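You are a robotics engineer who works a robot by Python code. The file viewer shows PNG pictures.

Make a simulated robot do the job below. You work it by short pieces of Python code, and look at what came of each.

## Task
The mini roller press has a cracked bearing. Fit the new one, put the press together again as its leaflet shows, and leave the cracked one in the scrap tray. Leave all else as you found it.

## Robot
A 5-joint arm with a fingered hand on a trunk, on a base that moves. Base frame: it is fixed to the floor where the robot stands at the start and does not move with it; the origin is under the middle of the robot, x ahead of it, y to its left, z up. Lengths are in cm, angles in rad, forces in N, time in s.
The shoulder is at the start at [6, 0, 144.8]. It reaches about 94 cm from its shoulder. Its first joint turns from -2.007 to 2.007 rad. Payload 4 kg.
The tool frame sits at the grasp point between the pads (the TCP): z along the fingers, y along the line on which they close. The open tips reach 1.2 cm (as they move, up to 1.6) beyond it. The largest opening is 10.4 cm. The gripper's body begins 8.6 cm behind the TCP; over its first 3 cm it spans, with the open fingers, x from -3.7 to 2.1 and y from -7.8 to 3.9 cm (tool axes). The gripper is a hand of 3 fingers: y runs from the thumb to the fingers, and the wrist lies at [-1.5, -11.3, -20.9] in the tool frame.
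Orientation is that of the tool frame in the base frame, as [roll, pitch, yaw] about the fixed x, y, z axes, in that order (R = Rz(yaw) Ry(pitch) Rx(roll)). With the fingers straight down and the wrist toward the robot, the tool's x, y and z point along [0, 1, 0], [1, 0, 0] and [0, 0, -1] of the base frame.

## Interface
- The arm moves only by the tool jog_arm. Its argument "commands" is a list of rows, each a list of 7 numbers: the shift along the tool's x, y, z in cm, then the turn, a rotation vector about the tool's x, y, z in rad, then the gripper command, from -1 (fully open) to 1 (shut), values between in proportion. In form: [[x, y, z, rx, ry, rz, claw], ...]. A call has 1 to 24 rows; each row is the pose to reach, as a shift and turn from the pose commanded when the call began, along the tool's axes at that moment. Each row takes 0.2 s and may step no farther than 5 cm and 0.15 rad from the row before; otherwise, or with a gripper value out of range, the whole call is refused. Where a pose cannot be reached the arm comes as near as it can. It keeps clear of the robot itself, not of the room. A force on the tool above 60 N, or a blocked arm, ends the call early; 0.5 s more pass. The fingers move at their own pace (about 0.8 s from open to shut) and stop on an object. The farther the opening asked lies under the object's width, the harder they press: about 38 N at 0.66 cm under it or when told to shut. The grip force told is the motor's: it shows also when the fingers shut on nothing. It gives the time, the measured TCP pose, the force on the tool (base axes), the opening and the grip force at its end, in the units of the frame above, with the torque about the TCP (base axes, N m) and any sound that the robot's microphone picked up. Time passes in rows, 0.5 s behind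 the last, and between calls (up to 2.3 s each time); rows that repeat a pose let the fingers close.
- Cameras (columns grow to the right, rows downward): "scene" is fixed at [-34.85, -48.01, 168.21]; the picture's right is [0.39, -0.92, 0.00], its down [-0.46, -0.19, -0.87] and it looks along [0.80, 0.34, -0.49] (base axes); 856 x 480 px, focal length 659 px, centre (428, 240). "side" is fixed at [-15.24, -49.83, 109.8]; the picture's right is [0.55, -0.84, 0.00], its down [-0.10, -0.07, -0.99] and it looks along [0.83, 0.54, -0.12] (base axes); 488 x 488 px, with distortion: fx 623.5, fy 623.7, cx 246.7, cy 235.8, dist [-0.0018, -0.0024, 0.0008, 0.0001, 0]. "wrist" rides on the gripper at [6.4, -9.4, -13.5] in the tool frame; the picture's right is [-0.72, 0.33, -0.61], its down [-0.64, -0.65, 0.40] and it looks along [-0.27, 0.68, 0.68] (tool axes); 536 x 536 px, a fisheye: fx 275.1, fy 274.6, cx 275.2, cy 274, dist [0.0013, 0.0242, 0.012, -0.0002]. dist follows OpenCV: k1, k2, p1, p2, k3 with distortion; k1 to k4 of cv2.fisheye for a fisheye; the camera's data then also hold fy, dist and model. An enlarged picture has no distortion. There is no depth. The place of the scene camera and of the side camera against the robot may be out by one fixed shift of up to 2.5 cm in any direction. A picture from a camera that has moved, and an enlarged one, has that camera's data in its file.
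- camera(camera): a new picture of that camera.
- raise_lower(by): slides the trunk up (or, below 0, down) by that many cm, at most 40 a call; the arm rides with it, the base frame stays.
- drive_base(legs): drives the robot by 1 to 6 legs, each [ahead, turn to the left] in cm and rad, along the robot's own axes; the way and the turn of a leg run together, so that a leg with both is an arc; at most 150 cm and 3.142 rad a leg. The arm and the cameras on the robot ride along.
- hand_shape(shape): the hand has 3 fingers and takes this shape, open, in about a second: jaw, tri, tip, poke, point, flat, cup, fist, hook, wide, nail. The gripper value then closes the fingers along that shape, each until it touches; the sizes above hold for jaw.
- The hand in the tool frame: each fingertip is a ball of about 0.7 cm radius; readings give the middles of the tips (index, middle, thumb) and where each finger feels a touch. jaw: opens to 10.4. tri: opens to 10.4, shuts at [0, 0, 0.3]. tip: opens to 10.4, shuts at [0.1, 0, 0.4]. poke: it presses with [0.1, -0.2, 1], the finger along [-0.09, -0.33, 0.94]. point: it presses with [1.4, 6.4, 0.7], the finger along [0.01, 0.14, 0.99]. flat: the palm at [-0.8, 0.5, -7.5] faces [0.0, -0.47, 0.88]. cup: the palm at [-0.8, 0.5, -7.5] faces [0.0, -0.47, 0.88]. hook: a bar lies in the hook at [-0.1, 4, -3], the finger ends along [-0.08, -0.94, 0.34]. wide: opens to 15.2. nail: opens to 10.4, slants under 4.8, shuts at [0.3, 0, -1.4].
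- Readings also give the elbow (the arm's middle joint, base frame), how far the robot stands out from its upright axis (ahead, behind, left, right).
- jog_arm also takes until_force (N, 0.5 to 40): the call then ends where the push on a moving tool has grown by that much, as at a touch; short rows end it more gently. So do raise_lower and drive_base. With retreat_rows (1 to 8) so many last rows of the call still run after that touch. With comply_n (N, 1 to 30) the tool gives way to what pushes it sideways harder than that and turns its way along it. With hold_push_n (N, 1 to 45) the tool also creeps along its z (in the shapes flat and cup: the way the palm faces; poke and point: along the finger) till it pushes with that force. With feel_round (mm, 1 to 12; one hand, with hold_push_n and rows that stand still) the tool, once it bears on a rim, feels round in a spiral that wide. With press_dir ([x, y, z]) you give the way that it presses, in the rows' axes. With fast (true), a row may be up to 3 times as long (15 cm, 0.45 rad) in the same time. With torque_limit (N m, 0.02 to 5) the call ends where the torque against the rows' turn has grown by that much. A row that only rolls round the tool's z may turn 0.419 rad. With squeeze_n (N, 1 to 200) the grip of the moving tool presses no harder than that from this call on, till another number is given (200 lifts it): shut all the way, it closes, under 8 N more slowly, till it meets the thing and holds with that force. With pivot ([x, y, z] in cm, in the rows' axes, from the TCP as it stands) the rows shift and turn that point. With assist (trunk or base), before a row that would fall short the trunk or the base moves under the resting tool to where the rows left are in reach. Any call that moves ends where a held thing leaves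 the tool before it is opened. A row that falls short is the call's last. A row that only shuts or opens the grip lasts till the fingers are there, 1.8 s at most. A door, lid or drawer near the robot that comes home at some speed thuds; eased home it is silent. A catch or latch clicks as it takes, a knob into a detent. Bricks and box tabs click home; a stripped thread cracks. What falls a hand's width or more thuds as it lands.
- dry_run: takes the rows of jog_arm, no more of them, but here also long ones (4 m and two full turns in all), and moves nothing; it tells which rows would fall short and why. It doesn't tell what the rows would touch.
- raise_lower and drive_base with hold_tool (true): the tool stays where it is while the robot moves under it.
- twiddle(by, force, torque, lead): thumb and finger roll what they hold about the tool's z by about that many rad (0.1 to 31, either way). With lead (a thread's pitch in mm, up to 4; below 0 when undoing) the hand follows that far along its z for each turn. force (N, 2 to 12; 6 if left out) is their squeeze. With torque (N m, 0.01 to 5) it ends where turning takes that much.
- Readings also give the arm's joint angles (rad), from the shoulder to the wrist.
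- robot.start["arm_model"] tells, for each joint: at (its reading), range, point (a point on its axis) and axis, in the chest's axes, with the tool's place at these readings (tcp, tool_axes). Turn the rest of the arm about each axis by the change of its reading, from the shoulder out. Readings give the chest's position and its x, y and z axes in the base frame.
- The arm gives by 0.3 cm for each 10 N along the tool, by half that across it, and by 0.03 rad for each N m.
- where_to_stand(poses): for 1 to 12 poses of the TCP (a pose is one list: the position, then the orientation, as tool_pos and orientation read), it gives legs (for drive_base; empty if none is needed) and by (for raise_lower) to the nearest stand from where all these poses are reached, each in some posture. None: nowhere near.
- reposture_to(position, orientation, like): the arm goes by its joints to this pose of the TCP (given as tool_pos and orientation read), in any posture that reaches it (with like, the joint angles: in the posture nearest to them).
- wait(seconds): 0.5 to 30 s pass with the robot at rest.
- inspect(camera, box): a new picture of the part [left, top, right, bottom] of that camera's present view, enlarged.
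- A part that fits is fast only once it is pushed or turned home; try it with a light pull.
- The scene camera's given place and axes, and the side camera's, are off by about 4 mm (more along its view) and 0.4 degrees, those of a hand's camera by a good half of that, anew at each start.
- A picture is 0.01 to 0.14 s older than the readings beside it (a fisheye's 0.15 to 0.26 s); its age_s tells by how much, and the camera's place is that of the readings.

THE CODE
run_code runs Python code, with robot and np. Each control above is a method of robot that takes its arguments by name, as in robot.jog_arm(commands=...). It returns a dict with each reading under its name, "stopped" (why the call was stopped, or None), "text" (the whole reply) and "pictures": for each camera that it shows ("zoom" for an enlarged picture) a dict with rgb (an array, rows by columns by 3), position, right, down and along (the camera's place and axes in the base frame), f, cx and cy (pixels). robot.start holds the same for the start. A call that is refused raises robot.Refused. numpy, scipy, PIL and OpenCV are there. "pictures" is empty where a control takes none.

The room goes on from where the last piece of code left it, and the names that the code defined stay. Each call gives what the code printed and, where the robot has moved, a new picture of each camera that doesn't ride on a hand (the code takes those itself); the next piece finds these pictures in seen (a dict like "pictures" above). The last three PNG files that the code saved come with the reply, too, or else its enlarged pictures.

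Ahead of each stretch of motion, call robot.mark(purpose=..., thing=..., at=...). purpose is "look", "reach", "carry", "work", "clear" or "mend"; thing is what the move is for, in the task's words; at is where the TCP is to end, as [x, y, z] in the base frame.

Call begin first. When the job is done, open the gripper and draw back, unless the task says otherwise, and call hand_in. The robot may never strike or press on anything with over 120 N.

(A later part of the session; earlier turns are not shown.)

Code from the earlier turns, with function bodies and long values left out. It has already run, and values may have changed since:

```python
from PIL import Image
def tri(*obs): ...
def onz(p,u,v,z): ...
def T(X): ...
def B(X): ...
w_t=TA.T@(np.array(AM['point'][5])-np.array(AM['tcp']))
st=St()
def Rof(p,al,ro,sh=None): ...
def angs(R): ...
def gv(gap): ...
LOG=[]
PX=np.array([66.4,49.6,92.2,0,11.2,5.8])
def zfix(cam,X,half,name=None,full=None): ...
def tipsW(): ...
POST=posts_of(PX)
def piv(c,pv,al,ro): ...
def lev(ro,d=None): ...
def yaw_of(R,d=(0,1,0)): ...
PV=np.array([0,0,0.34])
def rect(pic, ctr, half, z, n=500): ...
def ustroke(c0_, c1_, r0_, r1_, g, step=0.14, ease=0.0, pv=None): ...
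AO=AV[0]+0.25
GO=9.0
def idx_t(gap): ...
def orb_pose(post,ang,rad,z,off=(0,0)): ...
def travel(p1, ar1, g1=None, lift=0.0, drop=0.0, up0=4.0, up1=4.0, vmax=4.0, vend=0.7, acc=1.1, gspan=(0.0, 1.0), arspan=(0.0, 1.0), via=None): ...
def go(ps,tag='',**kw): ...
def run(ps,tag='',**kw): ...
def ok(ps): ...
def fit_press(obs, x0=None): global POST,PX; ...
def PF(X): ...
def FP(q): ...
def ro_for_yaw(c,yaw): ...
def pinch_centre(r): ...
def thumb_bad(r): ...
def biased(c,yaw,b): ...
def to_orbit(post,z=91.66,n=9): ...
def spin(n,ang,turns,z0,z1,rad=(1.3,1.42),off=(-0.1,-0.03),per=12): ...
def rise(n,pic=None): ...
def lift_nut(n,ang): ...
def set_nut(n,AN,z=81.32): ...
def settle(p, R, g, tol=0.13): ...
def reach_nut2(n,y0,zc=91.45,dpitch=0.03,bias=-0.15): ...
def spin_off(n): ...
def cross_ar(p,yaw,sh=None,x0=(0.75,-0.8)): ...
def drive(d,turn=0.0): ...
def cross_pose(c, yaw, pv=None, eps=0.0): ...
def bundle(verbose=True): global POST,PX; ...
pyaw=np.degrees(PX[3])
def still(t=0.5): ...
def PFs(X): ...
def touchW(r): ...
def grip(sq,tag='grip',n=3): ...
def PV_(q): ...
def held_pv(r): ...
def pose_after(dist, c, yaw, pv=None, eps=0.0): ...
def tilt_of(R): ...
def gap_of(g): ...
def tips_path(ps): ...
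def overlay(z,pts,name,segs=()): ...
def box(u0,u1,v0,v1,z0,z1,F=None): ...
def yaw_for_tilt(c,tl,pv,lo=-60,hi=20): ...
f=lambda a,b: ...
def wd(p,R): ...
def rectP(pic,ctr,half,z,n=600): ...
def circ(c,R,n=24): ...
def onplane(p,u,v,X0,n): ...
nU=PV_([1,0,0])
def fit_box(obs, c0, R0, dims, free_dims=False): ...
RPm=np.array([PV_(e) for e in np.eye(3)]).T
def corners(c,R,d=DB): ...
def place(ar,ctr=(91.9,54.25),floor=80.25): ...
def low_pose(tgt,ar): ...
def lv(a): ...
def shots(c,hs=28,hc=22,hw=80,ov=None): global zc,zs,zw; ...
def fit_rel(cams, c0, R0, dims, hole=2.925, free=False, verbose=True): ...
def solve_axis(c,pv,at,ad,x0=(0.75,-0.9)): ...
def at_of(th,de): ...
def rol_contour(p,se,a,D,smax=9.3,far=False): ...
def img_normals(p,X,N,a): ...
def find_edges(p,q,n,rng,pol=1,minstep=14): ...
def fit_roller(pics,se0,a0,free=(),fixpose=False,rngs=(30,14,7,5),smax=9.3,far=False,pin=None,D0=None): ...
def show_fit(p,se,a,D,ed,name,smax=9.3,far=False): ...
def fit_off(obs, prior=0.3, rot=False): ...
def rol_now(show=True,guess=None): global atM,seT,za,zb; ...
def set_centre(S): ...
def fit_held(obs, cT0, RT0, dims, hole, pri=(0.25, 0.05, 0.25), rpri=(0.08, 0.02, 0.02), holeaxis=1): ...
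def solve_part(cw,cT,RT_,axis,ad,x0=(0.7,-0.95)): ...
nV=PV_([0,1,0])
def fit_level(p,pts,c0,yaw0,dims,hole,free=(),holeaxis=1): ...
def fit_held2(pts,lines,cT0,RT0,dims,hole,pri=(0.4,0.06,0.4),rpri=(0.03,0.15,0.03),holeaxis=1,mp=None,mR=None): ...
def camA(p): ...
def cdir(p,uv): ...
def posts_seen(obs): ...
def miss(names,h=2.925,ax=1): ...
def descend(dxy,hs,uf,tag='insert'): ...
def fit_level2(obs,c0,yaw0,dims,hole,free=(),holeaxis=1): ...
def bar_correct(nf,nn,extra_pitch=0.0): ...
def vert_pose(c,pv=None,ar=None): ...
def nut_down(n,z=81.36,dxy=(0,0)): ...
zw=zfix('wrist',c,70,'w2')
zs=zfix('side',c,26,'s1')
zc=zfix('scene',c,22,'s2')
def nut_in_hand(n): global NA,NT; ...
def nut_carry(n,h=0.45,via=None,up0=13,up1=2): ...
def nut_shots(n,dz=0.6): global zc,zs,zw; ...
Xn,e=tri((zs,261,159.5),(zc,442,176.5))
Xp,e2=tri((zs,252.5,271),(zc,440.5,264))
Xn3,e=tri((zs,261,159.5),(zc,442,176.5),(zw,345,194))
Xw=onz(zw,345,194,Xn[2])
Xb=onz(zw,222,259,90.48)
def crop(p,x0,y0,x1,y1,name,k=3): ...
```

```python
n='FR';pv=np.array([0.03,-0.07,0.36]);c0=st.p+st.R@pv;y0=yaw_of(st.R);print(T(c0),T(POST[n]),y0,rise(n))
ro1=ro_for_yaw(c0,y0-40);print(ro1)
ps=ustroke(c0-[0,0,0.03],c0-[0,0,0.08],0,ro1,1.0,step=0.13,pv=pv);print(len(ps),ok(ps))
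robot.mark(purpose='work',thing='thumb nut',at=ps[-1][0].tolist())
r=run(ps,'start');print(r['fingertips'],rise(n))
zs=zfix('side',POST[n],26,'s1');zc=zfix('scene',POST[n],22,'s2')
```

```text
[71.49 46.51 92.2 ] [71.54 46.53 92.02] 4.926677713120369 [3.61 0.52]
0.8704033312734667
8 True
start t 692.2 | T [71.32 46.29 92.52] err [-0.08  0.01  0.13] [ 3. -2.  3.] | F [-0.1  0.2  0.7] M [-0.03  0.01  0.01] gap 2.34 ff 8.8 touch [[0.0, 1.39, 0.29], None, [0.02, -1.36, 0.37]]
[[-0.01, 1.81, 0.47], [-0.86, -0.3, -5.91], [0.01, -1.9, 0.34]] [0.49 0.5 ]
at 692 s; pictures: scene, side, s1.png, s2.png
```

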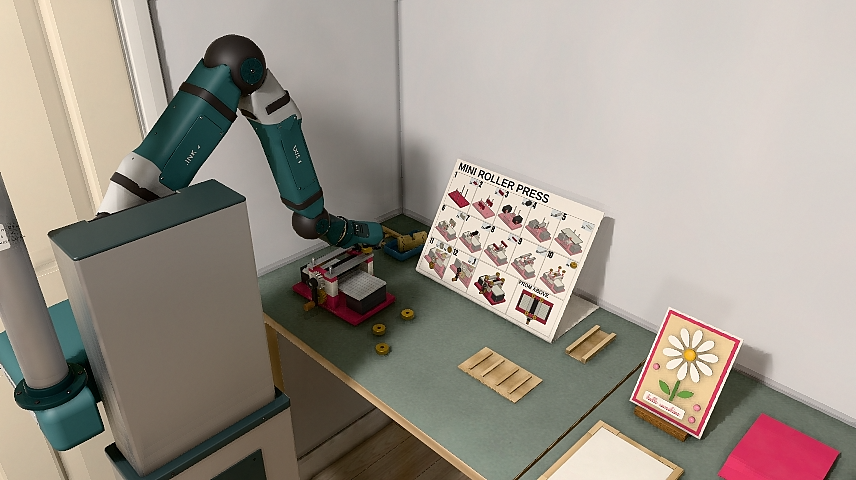

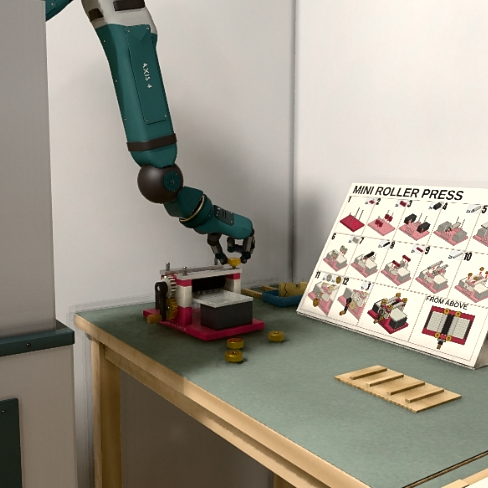

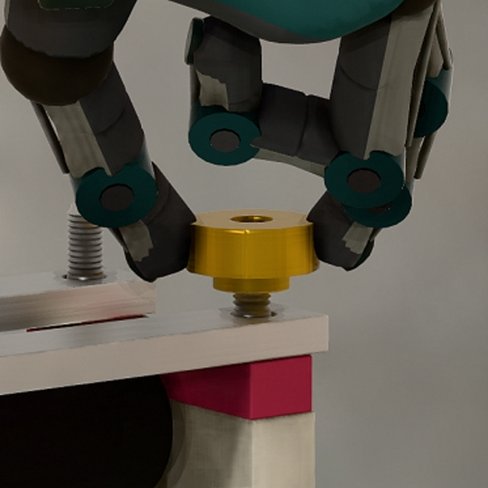

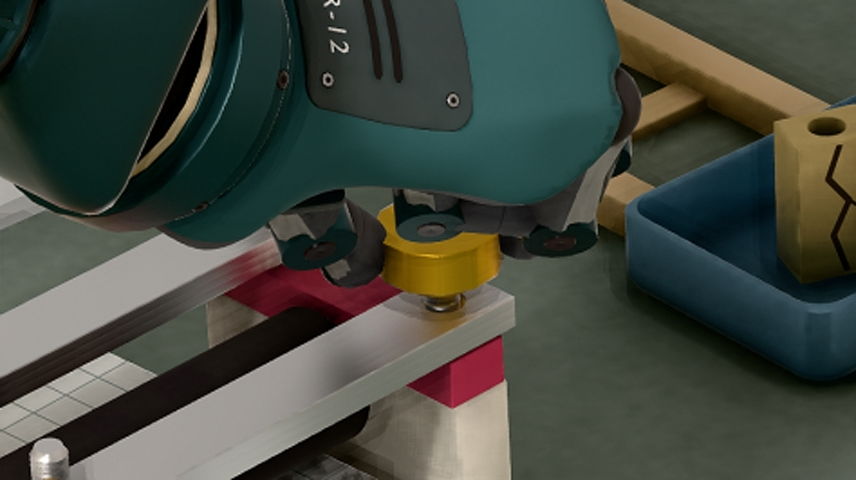

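```python
ps,ang=to_orbit(POST[n],z=92.05);print(ang,len(ps));print(tips_path(ps));print(ok(ps))
def lowest(ps):
    return [PF(p+R@np.array([-0.9,-0.3,-5.9])).round(1).tolist() for p,R,g in ps]
print(lowest(ps))
for i,l in enumerate(LOG):
    if l[0] in('spin',): print(i,l[0],PF(l[1]+l[2]@idx_t(GO)).round(2),PF(l[3]+l[4]@idx_t(GO)).round(2))
```

```text
-0.7451581485103268 10
[[[7.6, -4.6, 92.4], [3.5, -1.4, 92.2]], [[7.6, -4.6, 92.4], [3.2, -1.5, 92.2]], [[7.6, -4.6, 92.4], [2.7, -1.7, 92.3]], [[7.6, -4.6, 92.5], [2.1, -1.8, 92.4]], [[7.6, -4.6, 92.5], [1.4, -2.0, 92.6]], [[7.6, -4.6, 92.5], [0.6, -2.3, 92.9]], [[7.6, -4.5, 92.4], [-0.2, -2.7, 93.2]], [[7.5, -4.5, 92.3], [-1.0, -3.1, 93.5]], [[7.5, -4.5, 92.2], [-1.9, -3.7, 94.0]], [[7.4, -4.4, 92.1], [-2.7, -4.4, 94.7]]]
True
[[2.4, -6.2, 96.7], [2.7, -6.1, 97.1], [2.9, -6.0, 97.5], [3.1, -5.9, 97.9], [3.3, -5.7, 98.3], [3.4, -5.6, 98.6], [3.5, -5.5, 98.8], [3.6, -5.4, 99.0], [3.6, -5.3, 99.3], [3.6, -5.3, 99.5]]
72 spin [-4.67  4.48 91.71] [-4.57  4.44 91.74]
73 spin [-4.63  4.53 91.84] [-4.56  4.6  91.81]
74 spin [-4.69  4.49 91.96] [-4.66  4.53 91.85]
75 spin [-4.22  3.65 92.03] [-4.28  3.6  92.03]
91 spin [ 6.66  4.29 91.67] [ 6.62  4.24 91.63]
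92 spin [ 6.71  4.35 91.91] [ 6.77  4.41 91.91]
93 spin [ 7.2   3.61 92.15] [ 7.24  3.7  92.26]
114 spin [ 6.73 -1.51 91.71] [ 6.73 -1.5  91.72]
115 spin [ 6.74 -1.53 91.92] [ 6.86 -1.51 91.98]
116 spin [ 6.72 -1.58 92.04] [ 6.74 -1.59 91.99]
at 692 s; pictures: scene, side
```

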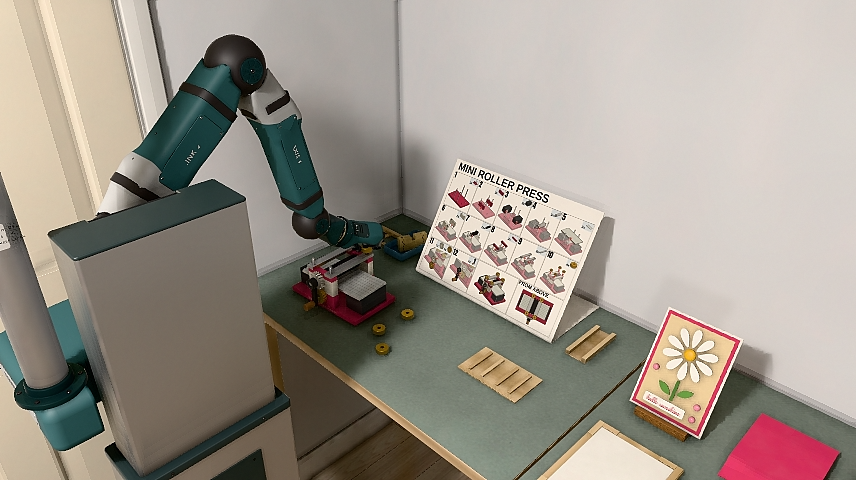

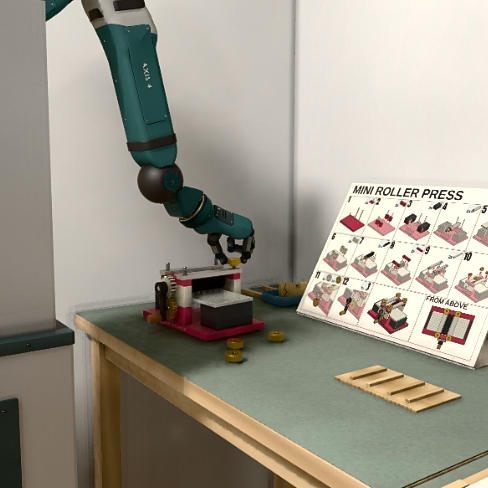

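```python
robot.mark(purpose='work',thing='thumb nut',at=ps[-1][0].tolist())
r=run([(st.p,st.R,gv(3.8))]+ps[1:],'to orbit')
r,ang=spin(n,ang,-2,92.05,91.88,rad=(1.25,1.38));print(rise(n),r['fingertips'][0])
zs=zfix('side',POST[n],26,'s1');zc=zfix('scene',POST[n],22,'s2')
```

```text
to orbit t 695.2 | T [68.53 44.83 93.75] err [ 0.06 -0.02  0.05] [1. 4. 1.] | F [-0.4 -0.5 -0.3] M [-0.03  0.01  0.01] gap 8.75 ff 0.0 touch None
spin t 700.5 | T [67.97 45.07 93.45] err [ 0.07  0.03 -0.08] [ 2. -0. -1.] | F [-0.1 -0.1 -1.1] M [-0.02  0.    0.  ] gap 8.24 ff 0.0 touch None
[0.31 0.31] [-0.24, 5.36, 0.08]
at 701 s; pictures: scene, side, s1.png, s2.png
```

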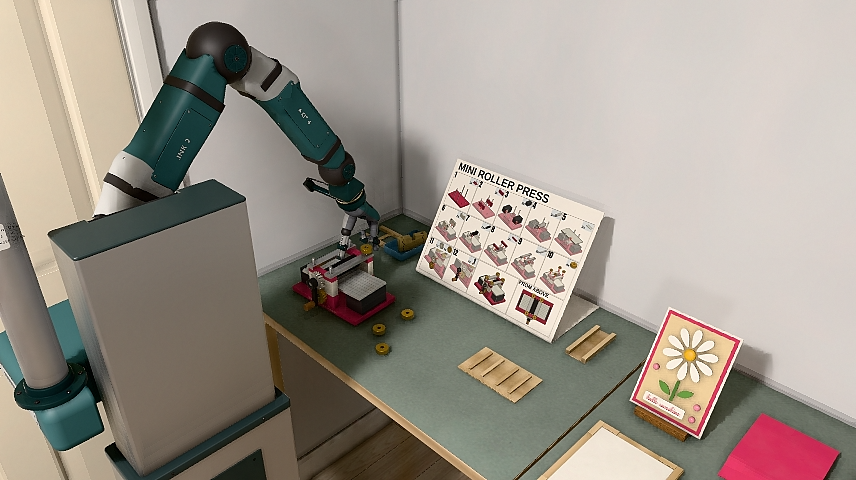

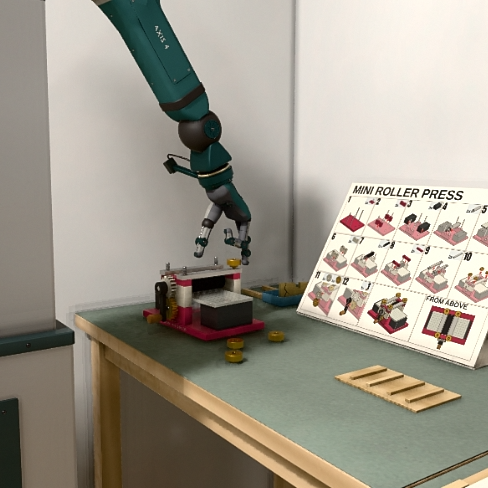

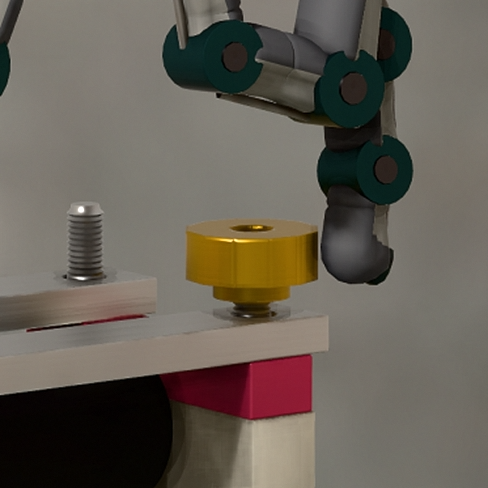

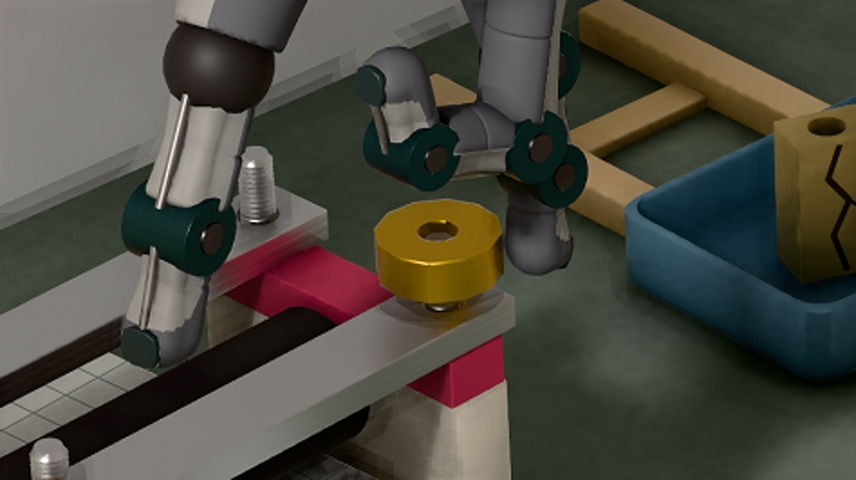

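```python
for i,l in enumerate(LOG[:120]):
    if l[0].startswith(('reach','down','grip','step','let','crack','stroke')) and l[3][2]>90:
        print(i,l[0],PF(l[3]+l[4]@PV).round(2),'yaw %.0f'%yaw_of(l[4]),np.round(angs(l[4])[1:],2))
for nm in POST:
    c=np.r_[POST[nm][:2],91.45];print(nm,[round(yaw_of(piv(c,PV,lev(x),x)[1])) for x in (-1.1,-0.9,-0.5,0,0.5,0.9,1.1)])
```

```text
3 down [-5.14 -2.14 91.51] yaw 6 [ 0.93 -0.  ]
4 grip [-3.91 -1.85 91.57] yaw 6 [0.91 0.  ]
7 down [-4.97 -2.02 91.39] yaw 6 [ 0.87 -0.  ]
8 grip [-4.93 -1.99 91.43] yaw 6 [ 0.87 -0.  ]
12 grip [-4.95 -1.83 91.51] yaw 6 [ 0.87 -0.  ]
14 down [-5.09 -2.07 91.47] yaw 6 [0.85 0.  ]
15 grip12 [-5.09 -2.02 91.42] yaw 6 [0.85 0.  ]
16 grip17 [-5.1  -2.09 91.43] yaw 6 [0.85 0.  ]
17 grip22 [-5.08 -1.92 91.49] yaw 6 [ 0.85 -0.  ]
20 down [-5.04 -2.   91.37] yaw 18 [ 0.84 -0.24]
21 grip15 [-4.99 -2.04 91.44] yaw 18 [ 0.84 -0.24]
22 grip30 [-5.04 -2.03 91.43] yaw 18 [ 0.84 -0.24]
24 down [-5.   -2.   91.52] yaw 10 [ 0.86 -0.08]
25 grip15 [-5.02 -2.03 91.48] yaw 10 [ 0.86 -0.08]
26 grip26 [-5.02 -2.04 91.49] yaw 10 [ 0.86 -0.08]
28 grip [-5.   -2.24 91.6 ] yaw 31 [ 0.8  -0.52]
33 grip [-4.92 -2.03 91.44] yaw -34 [0.67 0.85]
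48 grip [-5.25 -2.03 91.93] yaw 6 [ 0.88 -0.  ]
54 reach NL [-4.78  3.88 91.46] yaw -9 [0.83 0.44]
55 grip15 [-4.8   3.88 91.43] yaw -9 [0.83 0.45]
56 grip34 [-4.77  3.97 91.42] yaw -9 [0.83 0.44]
57 crack [-4.24  4.24 91.1 ] yaw 35 [ 0.82 -0.44]
59 down [-5.64  3.14 91.7 ] yaw 8 [0.88 0.09]
60 grip [-5.51  3.21 91.67] yaw 8 [0.88 0.09]
61 grip [-5.52  3.42 91.64] yaw 8 [0.88 0.09]
62 step 25 [-5.49  3.27 91.6 ] yaw 25 [ 0.86 -0.24]
64 down [-5.56  2.81 91.37] yaw 24 [ 0.86 -0.23]
65 grip [-5.51  2.88 91.32] yaw 24 [ 0.86 -0.23]
66 grip [-5.55  2.87 91.33] yaw 24 [ 0.86 -0.23]
67 step 37 [-5.64  2.55 91.5 ] yaw 37 [ 0.81 -0.49]
68 step 45 [-5.56  2.6  91.32] yaw 44 [ 0.76 -0.65]
69 step 53 [-5.38  2.99 91.48] yaw 53 [ 0.68 -0.83]
70 step 60 [-5.44  2.88 91.52] yaw 60 [ 0.57 -1.01]
77 grip [-5.6   3.12 92.13] yaw 12 [0.87 0.  ]
82 reach FL [ 5.59  2.98 91.81] yaw 24 [ 0.88 -0.27]
83 down [ 5.68  2.94 91.53] yaw 24 [ 0.88 -0.27]
85 grip [ 5.72  2.79 91.45] yaw 27 [ 0.87 -0.33]
86 grip [ 5.73  2.75 91.45] yaw 27 [ 0.87 -0.33]
87 step 39 [ 5.84  2.56 91.52] yaw 39 [ 0.79 -0.58]
88 step 47 [ 5.72  2.72 91.44] yaw 46 [ 0.71 -0.75]
89 step 55 [ 5.92  3.07 91.4 ] yaw 55 [ 0.6  -0.94]
95 grip [ 5.79  2.96 91.95] yaw 11 [ 0.87 -0.  ]
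100 reach FR [ 5.67 -3.05 91.8 ] yaw 27 [ 0.84 -0.46]
101 down [ 5.77 -3.09 91.49] yaw 27 [ 0.84 -0.46]
102 grip [ 5.74 -3.14 91.54] yaw 27 [ 0.84 -0.46]
103 grip [ 5.74 -3.16 91.54] yaw 27 [ 0.84 -0.46]
104 step 39 [ 5.65 -2.95 91.49] yaw 39 [ 0.74 -0.71]
105 step 46 [ 5.56 -3.02 91.59] yaw 45 [ 0.66 -0.86]
106 step 51 [ 5.56 -3.02 91.58] yaw 50 [ 0.58 -0.99]
108 grip [ 5.69 -2.72 91.46] yaw 31 [ 0.8  -0.53]
109 grip [ 5.67 -2.72 91.44] yaw 31 [ 0.8  -0.53]
110 step 42 [ 5.73 -2.85 91.5 ] yaw 42 [ 0.7  -0.78]
111 step 50 [ 5.77 -2.93 91.52] yaw 50 [ 0.59 -0.98]
112 step 53 [ 5.8  -2.76 91.43] yaw 53 [ 0.52 -1.05]
118 grip [ 5.67 -2.93 92.02] yaw 5 [ 0.88 -0.  ]
NL [64, 56, 38, 13, -12, -29, -36]
NR [56, 49, 31, 5, -19, -36, -43]
FL [61, 53, 36, 11, -13, -30, -37]
FR [55, 47, 30, 5, -19, -36, -43]
at 701 s; pictures: none, as the robot has not moved
```

```python
r,ang=spin(n,ang,-2,91.86,91.70,rad=(1.25,1.38));h=rise(n);print(h)
r,ang=spin(n,ang,-1.75,91.70,91.62,rad=(1.25,1.38));print(rise(n),r['fingertips'][0],ang%(2*np.pi))
zs=zfix('side',POST[n],26,'s1');zc=zfix('scene',POST[n],22,'s2')
```

```text
spin t 705.9 | T [67.95 45.04 93.34] err [ 0.05  0.   -0.01] [ 2. -1. -4.] | F [ 0.1 -0.9  0.3] M [ 0.02 -0.    0.01] gap 8.67 ff 0.0 touch None
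[0.09 0.09]
spin t 710.6 | T [67.21 45.64 93.23] err [-0.32 -1.75 -0.04] [  4.   9. -31.] | F [ -9.5 -24.9   1.5] M [-0.4   0.13 -1.  ] gap 9.18 ff 0.0 touch [[0.16, 4.5, 0.25], None, None]
[0.21 0.18] [-0.1, 3.83, 0.71] 0.8256381782845708
at 711 s; pictures: scene, side, s1.png, s2.png
```

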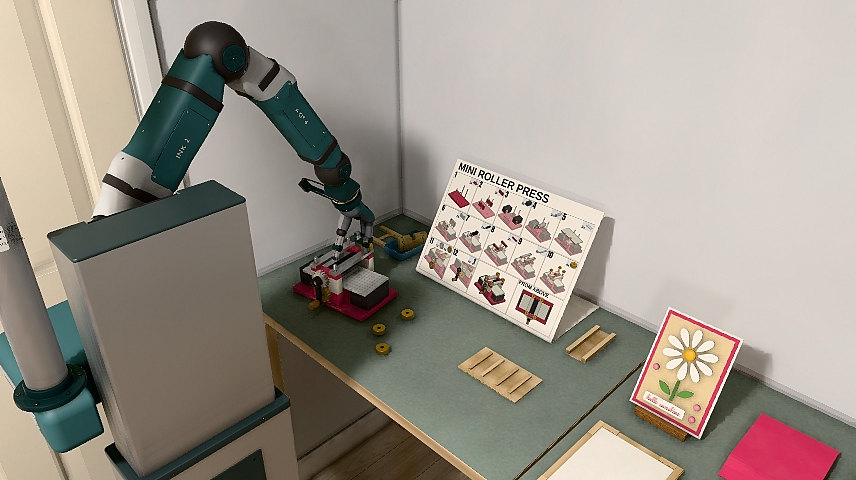

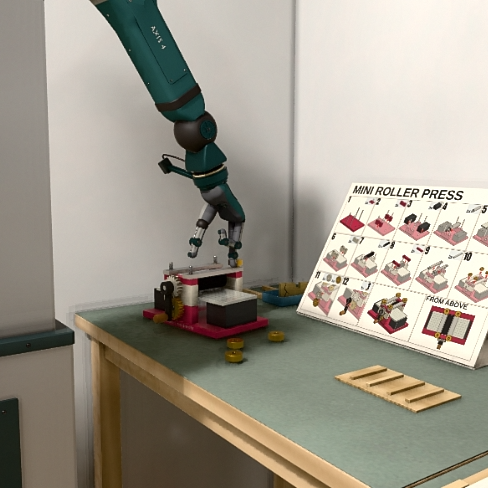

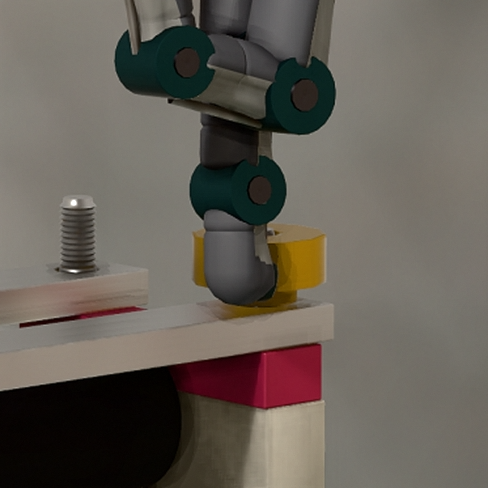

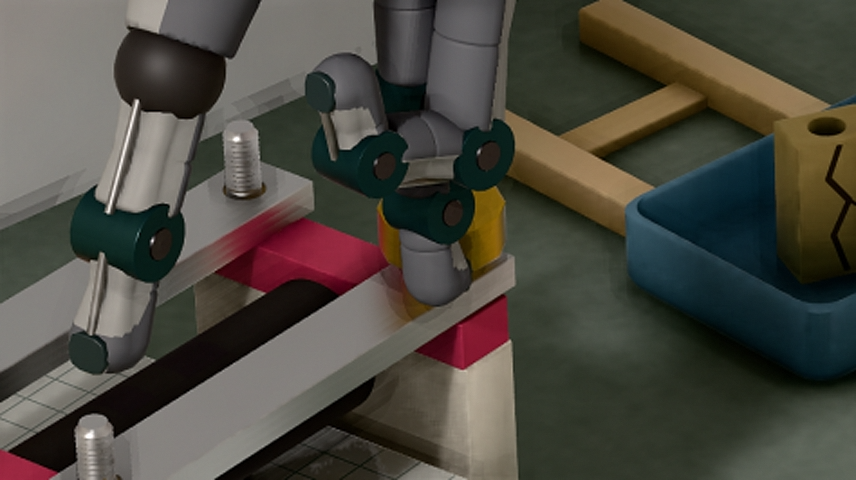

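```python
tip=tipsW()[0];print('index',PF(tip).round(2),'cmd',T(st.p).round(2),'meas',T(st.mp).round(2))
# the commanded pose is the last row of the spin
pc=LOG[-1][1];last=orb_pose(POST[n],ang,(1.7,1.85),91.62,(-0.1,-0.03));st.p=last[0].copy();st.R=last[1].copy()
tgt=tip+B([-0.5,-0.7,0.45]);p1,R1=piv(tgt,idx_t(GO),AO,0.0);print(T(p1-st.p).round(2))
robot.mark(purpose='mend',thing='thumb nut',at=p1.tolist())
ps=[(st.p+(p1-st.p)*np.array([t,t,t*t]),Rof(st.p+(p1-st.p)*t,AO,0.0),gv(GO)) for t in (0.4,0.75,1.0)]
r=run(ps,'ease off');r=still();print(r['fingertips'],r['mean force'],r.get('touch'))
c=FP([0,0,88]);zs=zfix('side',c,65,'s1');zc=zfix('scene',c,55,'s2')
for z_,nm in((zs,'s1'),(zc,'s2')): overlay(z_,list(POST.values()),nm)
```

```text
index [ 4.77 -3.57 91.56] cmd [67.51 47.2  93.26] meas [67.21 45.64 93.23]
[-2.23 -2.6   0.39]
ease off t 712.4 | T [65.4  44.68 93.64] err [ 0.11 -0.11 -0.03] [ 1. -5.  2.] | F [-1.  -0.5  0.3] M [ 0.01  0.   -0.02] gap 8.91 ff 0.2 touch None
[[-0.01, 5.31, 0.39], [-0.89, -0.39, -4.73], [-0.09, -5.3, 0.3]] [0.33, -0.02, -0.08] None
at 713 s; pictures: scene, side, s1.png, s2.png
```

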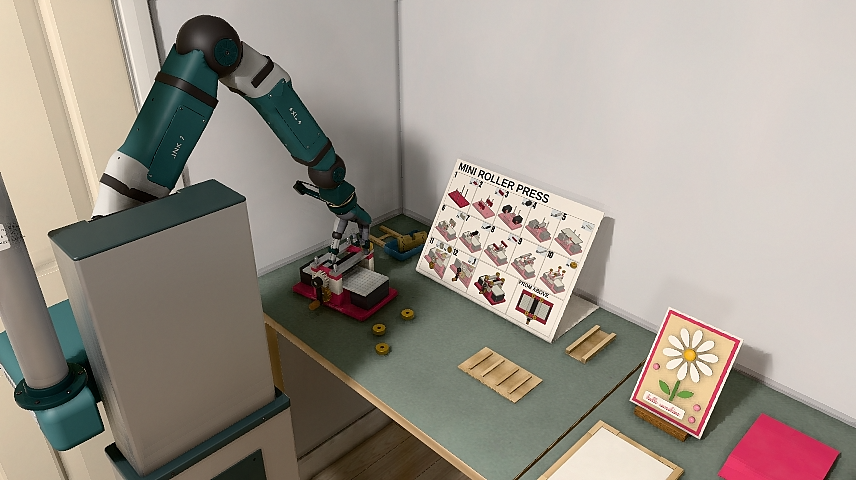

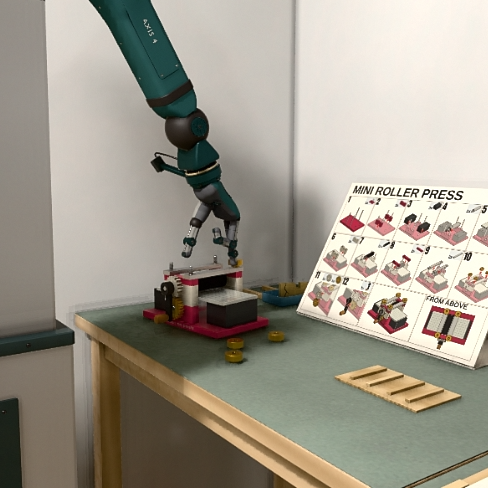

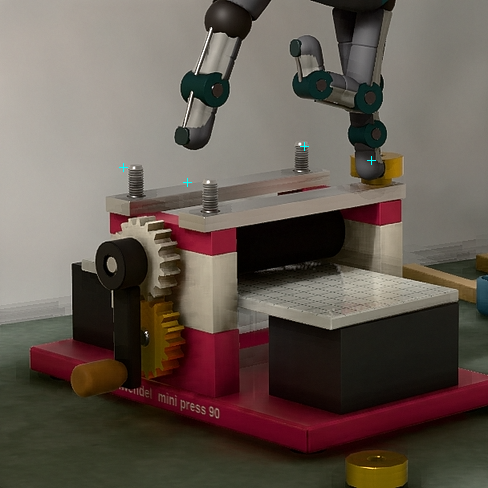

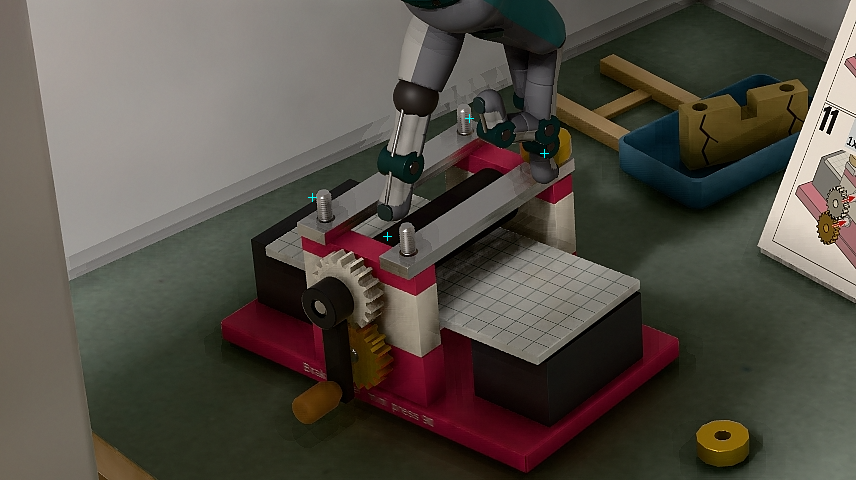

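```python
print(PX,pyaw)
zs=zfix('side',FP([0,0,91]),42,'s1');zc=zfix('scene',FP([0,0,91]),32,'s2');zw=zfix('wrist',FP([0,0,90]),190,'w2')
```

```text
[65.75 49.1  92.02  0.06 11.24  5.85] 3.5386014192434274
at 713 s; pictures: s1.png, s2.png, w2.png
```

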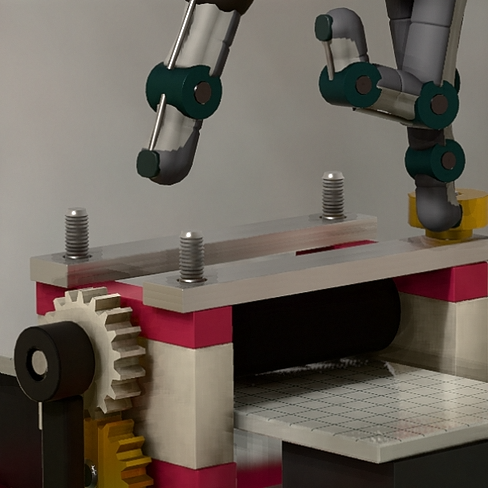

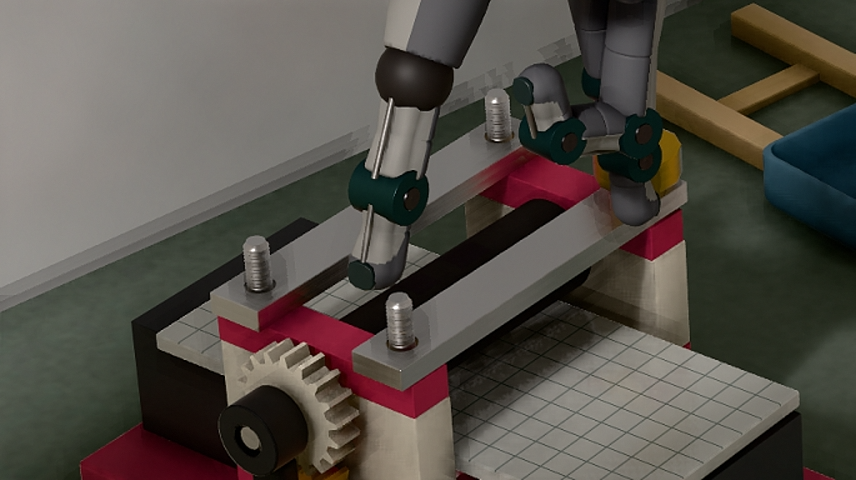

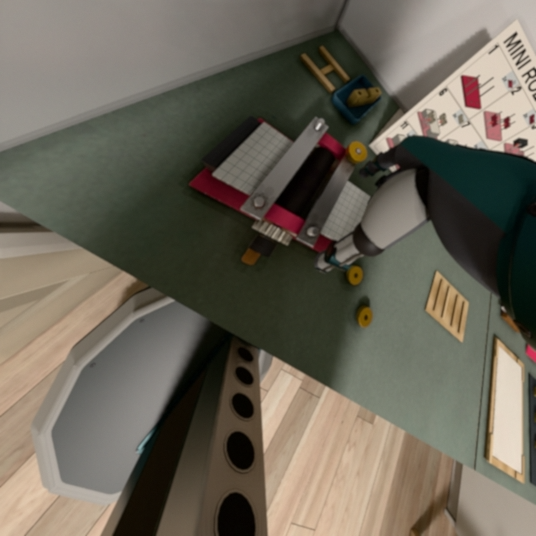

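```python
PX_old=PX.copy();POST_old={k:v.copy() for k,v in POST.items()}
fit_press([(zs,'NL',(76,210),1),(zs,'NR',(191,235),1),(zs,'FL',(333,174),1),(zc,'NL',(255,242),1),(zc,'NR',(399,299),1),(zc,'FL',(496,94),1)])
zw=zfix('wrist',FP([0,0,92]),75,'w2');overlay(zw,list(POST.values()),'w2')
overlay(zs,list(POST.values()),'s1');overlay(zc,list(POST.values()),'s2')
```

```text
press [66.64 49.66] 9.66 res [ 0.2 -0.1  0.3 -3.3 -0.5 -0.3  0.2  0.1 -0.5  0.6  0.3  0.6]
at 713 s; pictures: w2.png, s1.png, s2.png
```

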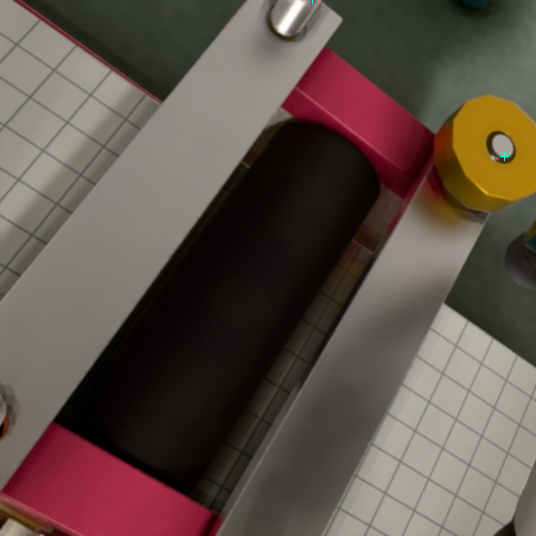

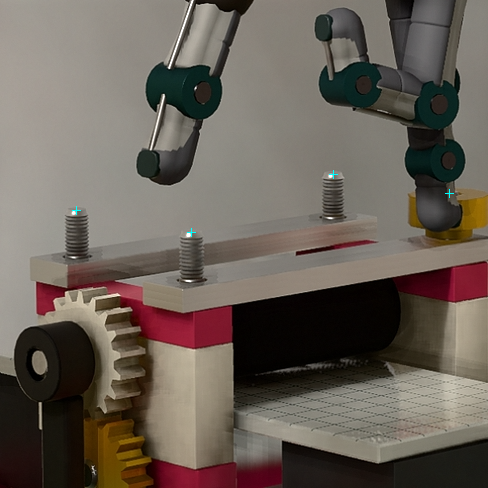

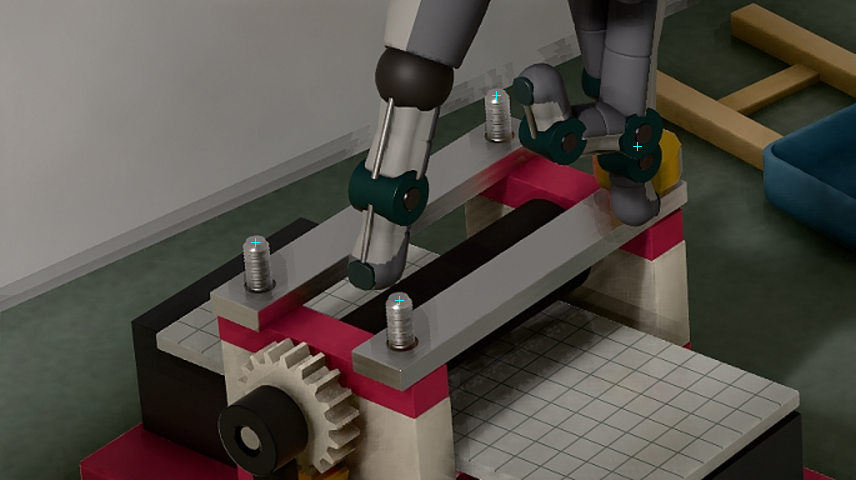

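```python
def set_press():
    global RPm,nU,nV,pyaw
    pyaw=np.degrees(PX[3]);nU=PV_([1,0,0]);nV=PV_([0,1,0]);RPm=np.stack([nU,nV,[0,0,1.0]],1)
print(RPm.round(3));set_press();print(RPm.round(3))
rr=T(tip-POST['FR']);print('finger from post',rr.round(2),np.hypot(*rr[:2]));rc=rr[:2]/np.hypot(*rr[:2])*1.25;print('torque on nut',(rc[0]*24.9-rc[1]*9.5)/100)
print({k:T(v).round(2) for k,v in POST.items()},rise('FR'))
ims=[]
for nm in ('NL','NR','FL','FR'):
    z_=zfix('side',POST[nm]-[0,0,0.5],20);overlay(z_,[POST[nm],POST[nm]-[0,0,1.54]],'t');ims.append(np.array(Image.open('t.png')))
Image.fromarray(np.vstack([np.hstack(ims[:2]),np.hstack(ims[2:])])).save('s1.png')
import os;os.remove('t.png')
```

```text
[[ 0.95  0.31  0.  ]
 [-0.31  0.95  0.  ]
 [ 0.    0.    1.  ]]
[[ 0.98  0.21  0.  ]
 [-0.21  0.98  0.  ]
 [ 0.    0.    1.  ]]
finger from post [-1.95 -1.88 -0.45] 2.71399152702097
torque on nut -0.14163272258551843
{'NL': array([60.61, 51.6 , 92.02]), 'NR': array([61.59, 45.83, 92.02]), 'FL': array([71.7 , 53.48, 92.02]), 'FR': array([72.68, 47.72, 92.02])} [0.05 0.04]
at 713 s; pictures: s1.png
```

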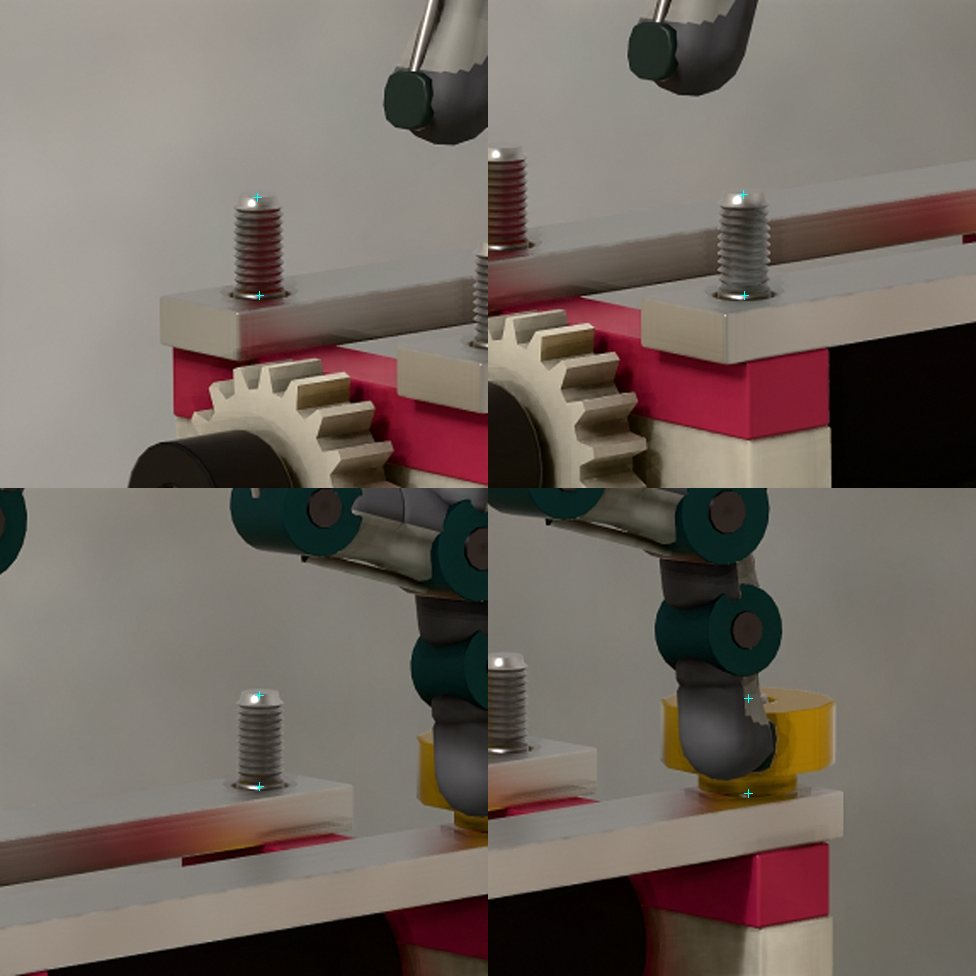

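```python
def plan_pinch(n,y0,zc=91.45,dpitch=0.03,bias=0.15,lift=1.3,up0=1.0,up1=0.8,gap=3.7):
    c=np.r_[POST[n][:2],zc];ro=ro_for_yaw(c,y0);p,R=piv(biased(c,y0,bias),PV,lev(ro)+dpitch,ro)
    ps=travel(p+[0,0,0.3],angs(R)[1:],gv(gap),lift=lift,drop=1.4,up0=up0,up1=up1,gspan=(0.0,0.8),vmax=2.0)
    return c,p,R,ps
c,p,R,ps=plan_pinch('FR',-16);print(len(ps),ok(ps))
for a in tips_path(ps): print(a)
for y in(-16,-30,-42):
    ro=ro_for_yaw(c,y);p_,R_=piv(c,PV,lev(ro),ro);print(y,round(ro,2),lowest([(p_,R_,0)]),PF(p_+R_@w_t).round(1),ok([(p_,R_,0)]))
```

```text
9 True
[[2.9, -5.2, 92.7], [-7.2, -4.1, 95.2]]
[[3.1, -5.1, 93.6], [-6.9, -4.0, 96.1]]
[[4.3, -4.9, 94.0], [-4.6, -3.4, 95.7]]
[[4.9, -4.7, 94.2], [-2.3, -2.9, 95.1]]
[[5.4, -4.5, 94.2], [-0.3, -2.6, 94.6]]
[[6.4, -4.2, 94.0], [1.6, -2.2, 94.0]]
[[7.9, -3.9, 93.4], [3.3, -1.7, 93.2]]
[[8.0, -3.9, 92.5], [3.4, -1.7, 92.3]]
[[8.0, -3.9, 91.8], [3.4, -1.7, 91.7]]
-16 0.46 [[3.9, -5.1, 97.1]] [ -8.9  -4.7 110.7] True
would fall short: row 1 (row 1: the arm can't take that pose from this posture; short by 5.7 cm and 0.646 rad; another posture of the arm reaches the last pose; with assist the robot looks for a place from which the rows are in reach)
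fingertips at the last pose, as now bent (base frame): [[88.4, 13.4, 91.6], [82.1, 15.9, 95.2], [81.8, 21.7, 91.2]]
-30 0.77 [[2.6, -5.7, 96.2]] [-11.8  -4.9 108.1] False
Traceback (most recent call last):
  File "code226", line 8, in <module>
    ro=ro_for_yaw(c,y);p_,R_=piv(c,PV,lev(ro),ro);print(y,round(ro,2),lowest([(p_,R_,0)]),PF(p_+R_@w_t).round(1),ok([(p_,R_,0)]))
  File "code54", line 2, in ro_for_yaw
    def ro_for_yaw(c,yaw): return brentq(lambda x:yaw_of(piv(c,PV,lev(x),x)[1])-yaw,-1.1,1.1)
                                  ~~~~~~^^^^^^^^^^^^^^^^^^^^^^^^^^^^^^^^^^^^^^^^^^^^^^^^^^^^^
ValueError: f(a) and f(b) must have different signs
at 713 s; pictures: scene, side
```

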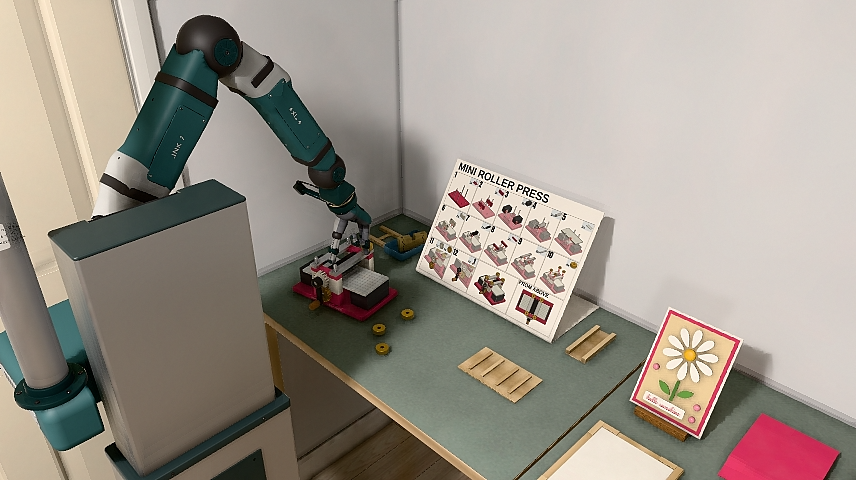

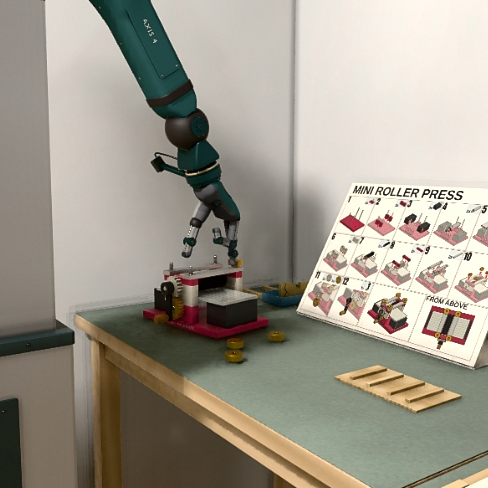

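```python
c,p,R,ps=plan_pinch('FR',-17,zc=91.5)
robot.mark(purpose='reach',thing='thumb nut',at=p.tolist())
r=go(ps,'reach FR');st.p=st.p+0.5*(st.mp-st.p)
r=run([(p,R,gv(3.7))],'down',until_force=3);print(r['fingertips'],PFs(tipsW()),'mid-post',((pinch_centre(r)-POST['FR'])@RPm).round(2))
zs=zfix('side',POST[n],26,'s1');zw=zfix('wrist',POST[n],70,'w2');print(rise('FR'))
```

```text
reach FR t 715.1 | T [72.68 47.83 92.06] err [ 0.    0.07 -0.06] [ 3. -0. -0.] | F [-0.9  0.6  1.1] M [-0.03 -0.01 -0.02] gap 3.68 ff 0.0 touch None
down t 715.7 | T [72.69 47.75 91.77] err [ 0.   -0.01 -0.05] [1. 0. 1.] | F [-0.1 -0.2 -0.4] M [ 0.04 -0.02  0.02] gap 3.78 ff 0.1 touch None
[[0.02, 2.48, 0.41], [-0.89, -0.39, -4.73], [-0.05, -2.71, 0.31]] [[7.93, -3.87, 91.44], [4.18, -4.74, 95.99], [3.24, -1.65, 91.4]] mid-post [-0.04  0.16 -0.6 ]
[0.05 0.04]
at 716 s; pictures: scene, side, s1.png, w2.png
```

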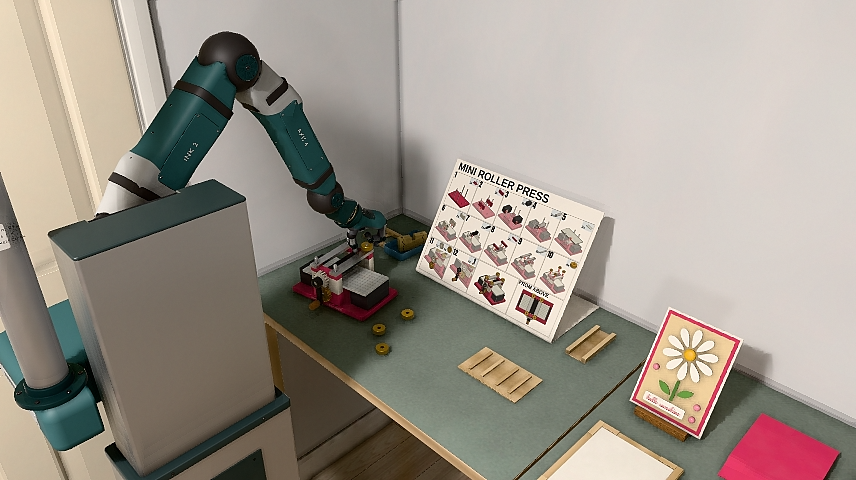

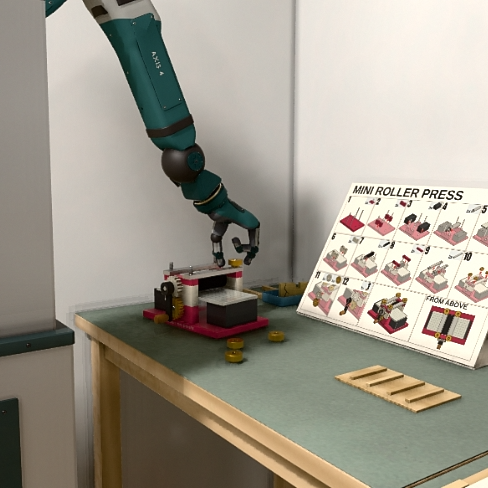

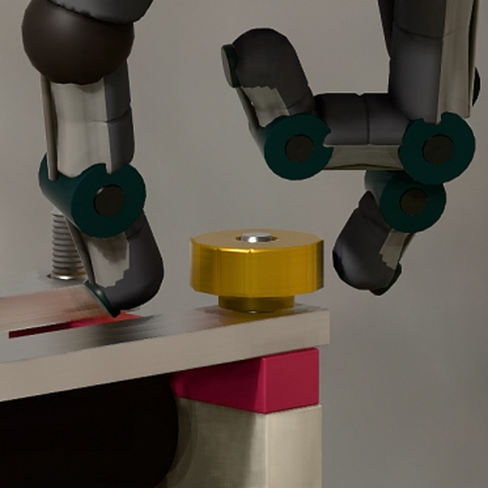

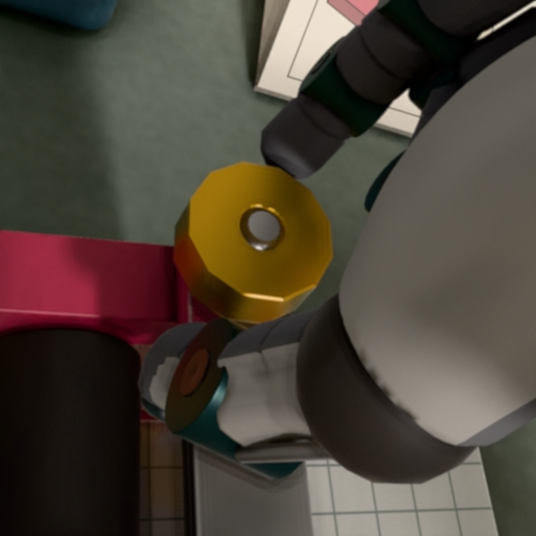

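```python
def nut_ang(n,pic=None,z=91.95):
    # phase of the 12-sided head (deg, modulo 30) from a top view
    pic=zfix('wrist',POST[n],70) if pic is None else pic
    return rect(pic,POST[n],1.8,z,360)
A0=nut_ang('FR',zw)
def tighten(n,c,y0,steps,sq=34,bias=0.15,tmax=0.3,grab=True):
    robot.mark(purpose='work',thing='thumb nut',at=st.p.tolist())
    if grab:
        r=run([(st.p,st.R,1.0)],'grip',squeeze_n=15)
        r=run([(st.p,st.R,1.0)],'grip',squeeze_n=sq);print(r['fingertips'],'pinch-post',((pinch_centre(r)-POST[n])@RPm).round(2))
        if abs(r['fingertips'][2][0])>0.3 or r['stopped'] or np.linalg.norm(r['contact_force'])>9: return r,y0,False
    yaw=y0;good=True
    for s in steps:
        c0_=biased(c,yaw,bias);r0_=ro_for_yaw(c,yaw);yaw-=s;r1_=ro_for_yaw(c,yaw)
        r=run(ustroke(c0_,biased(c,yaw,bias),r0_,r1_,1.0,step=0.1),'step %d'%yaw)
        M=np.array(r['wrist_torque'])+np.cross((st.mp-c)/100,r['contact_force']);print(r['fingertips'][0],r['fingertips'][2],'about post %.2f'%M[2])
        good=not(thumb_bad(r) or r['stopped'] or abs(r['fingertips'][2][0])>0.45 or np.linalg.norm(r['contact_force'])>10)
        if not good or M[2]>tmax: break
    return r,yaw,good
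r,yaw,good=tighten('FR',c,-17,(11,6,6))
if not good: r=run([(st.p,st.R,gv(3.9))]*2,'let go')
print(yaw,good)
zs=zfix('side',POST[n],26,'s1');zw=zfix('wrist',POST[n],70,'w2');Image.fromarray(np.hstack([A0,nut_ang('FR',zw)])).save('s2.png')
```

```text
grip t 717.6 | T [72.69 47.8  91.75] err [ 0.    0.05 -0.05] [ 2.  1. -1.] | F [-0.3  1.2  0. ] M [ 0.03  0.01 -0.03] gap 1.83 ff 15.4 touch [[-0.03, 1.38, 0.41], None, [0.09, -1.37, 0.58]]
grip t 718.3 | T [72.72 47.84 91.77] err [ 0.03  0.06 -0.  ] [ 1.  0. -1.] | F [-0.4  2.7  0.2] M [ 0.06 -0.03 -0.06] gap 1.62 ff 33.5 touch [[0.04, 1.45, 0.43], None, [0.19, -1.39, 0.5]]
[[-0.04, 1.74, 0.42], [-0.72, -0.34, -5.81], [0.34, -1.58, 0.29]] pinch-post [ 0.25  0.3  -0.54]
let go t 719.7 | T [72.74 47.73 91.95] err [ 0.05 -0.05  0.18] [-1. -1. -0.] | F [-0.3  1.2 -0.5] M [-0.02  0.01 -0.01] gap 4.05 ff 0.1 touch None
-17 False
at 720 s; pictures: scene, side, s1.png, w2.png, s2.png
```

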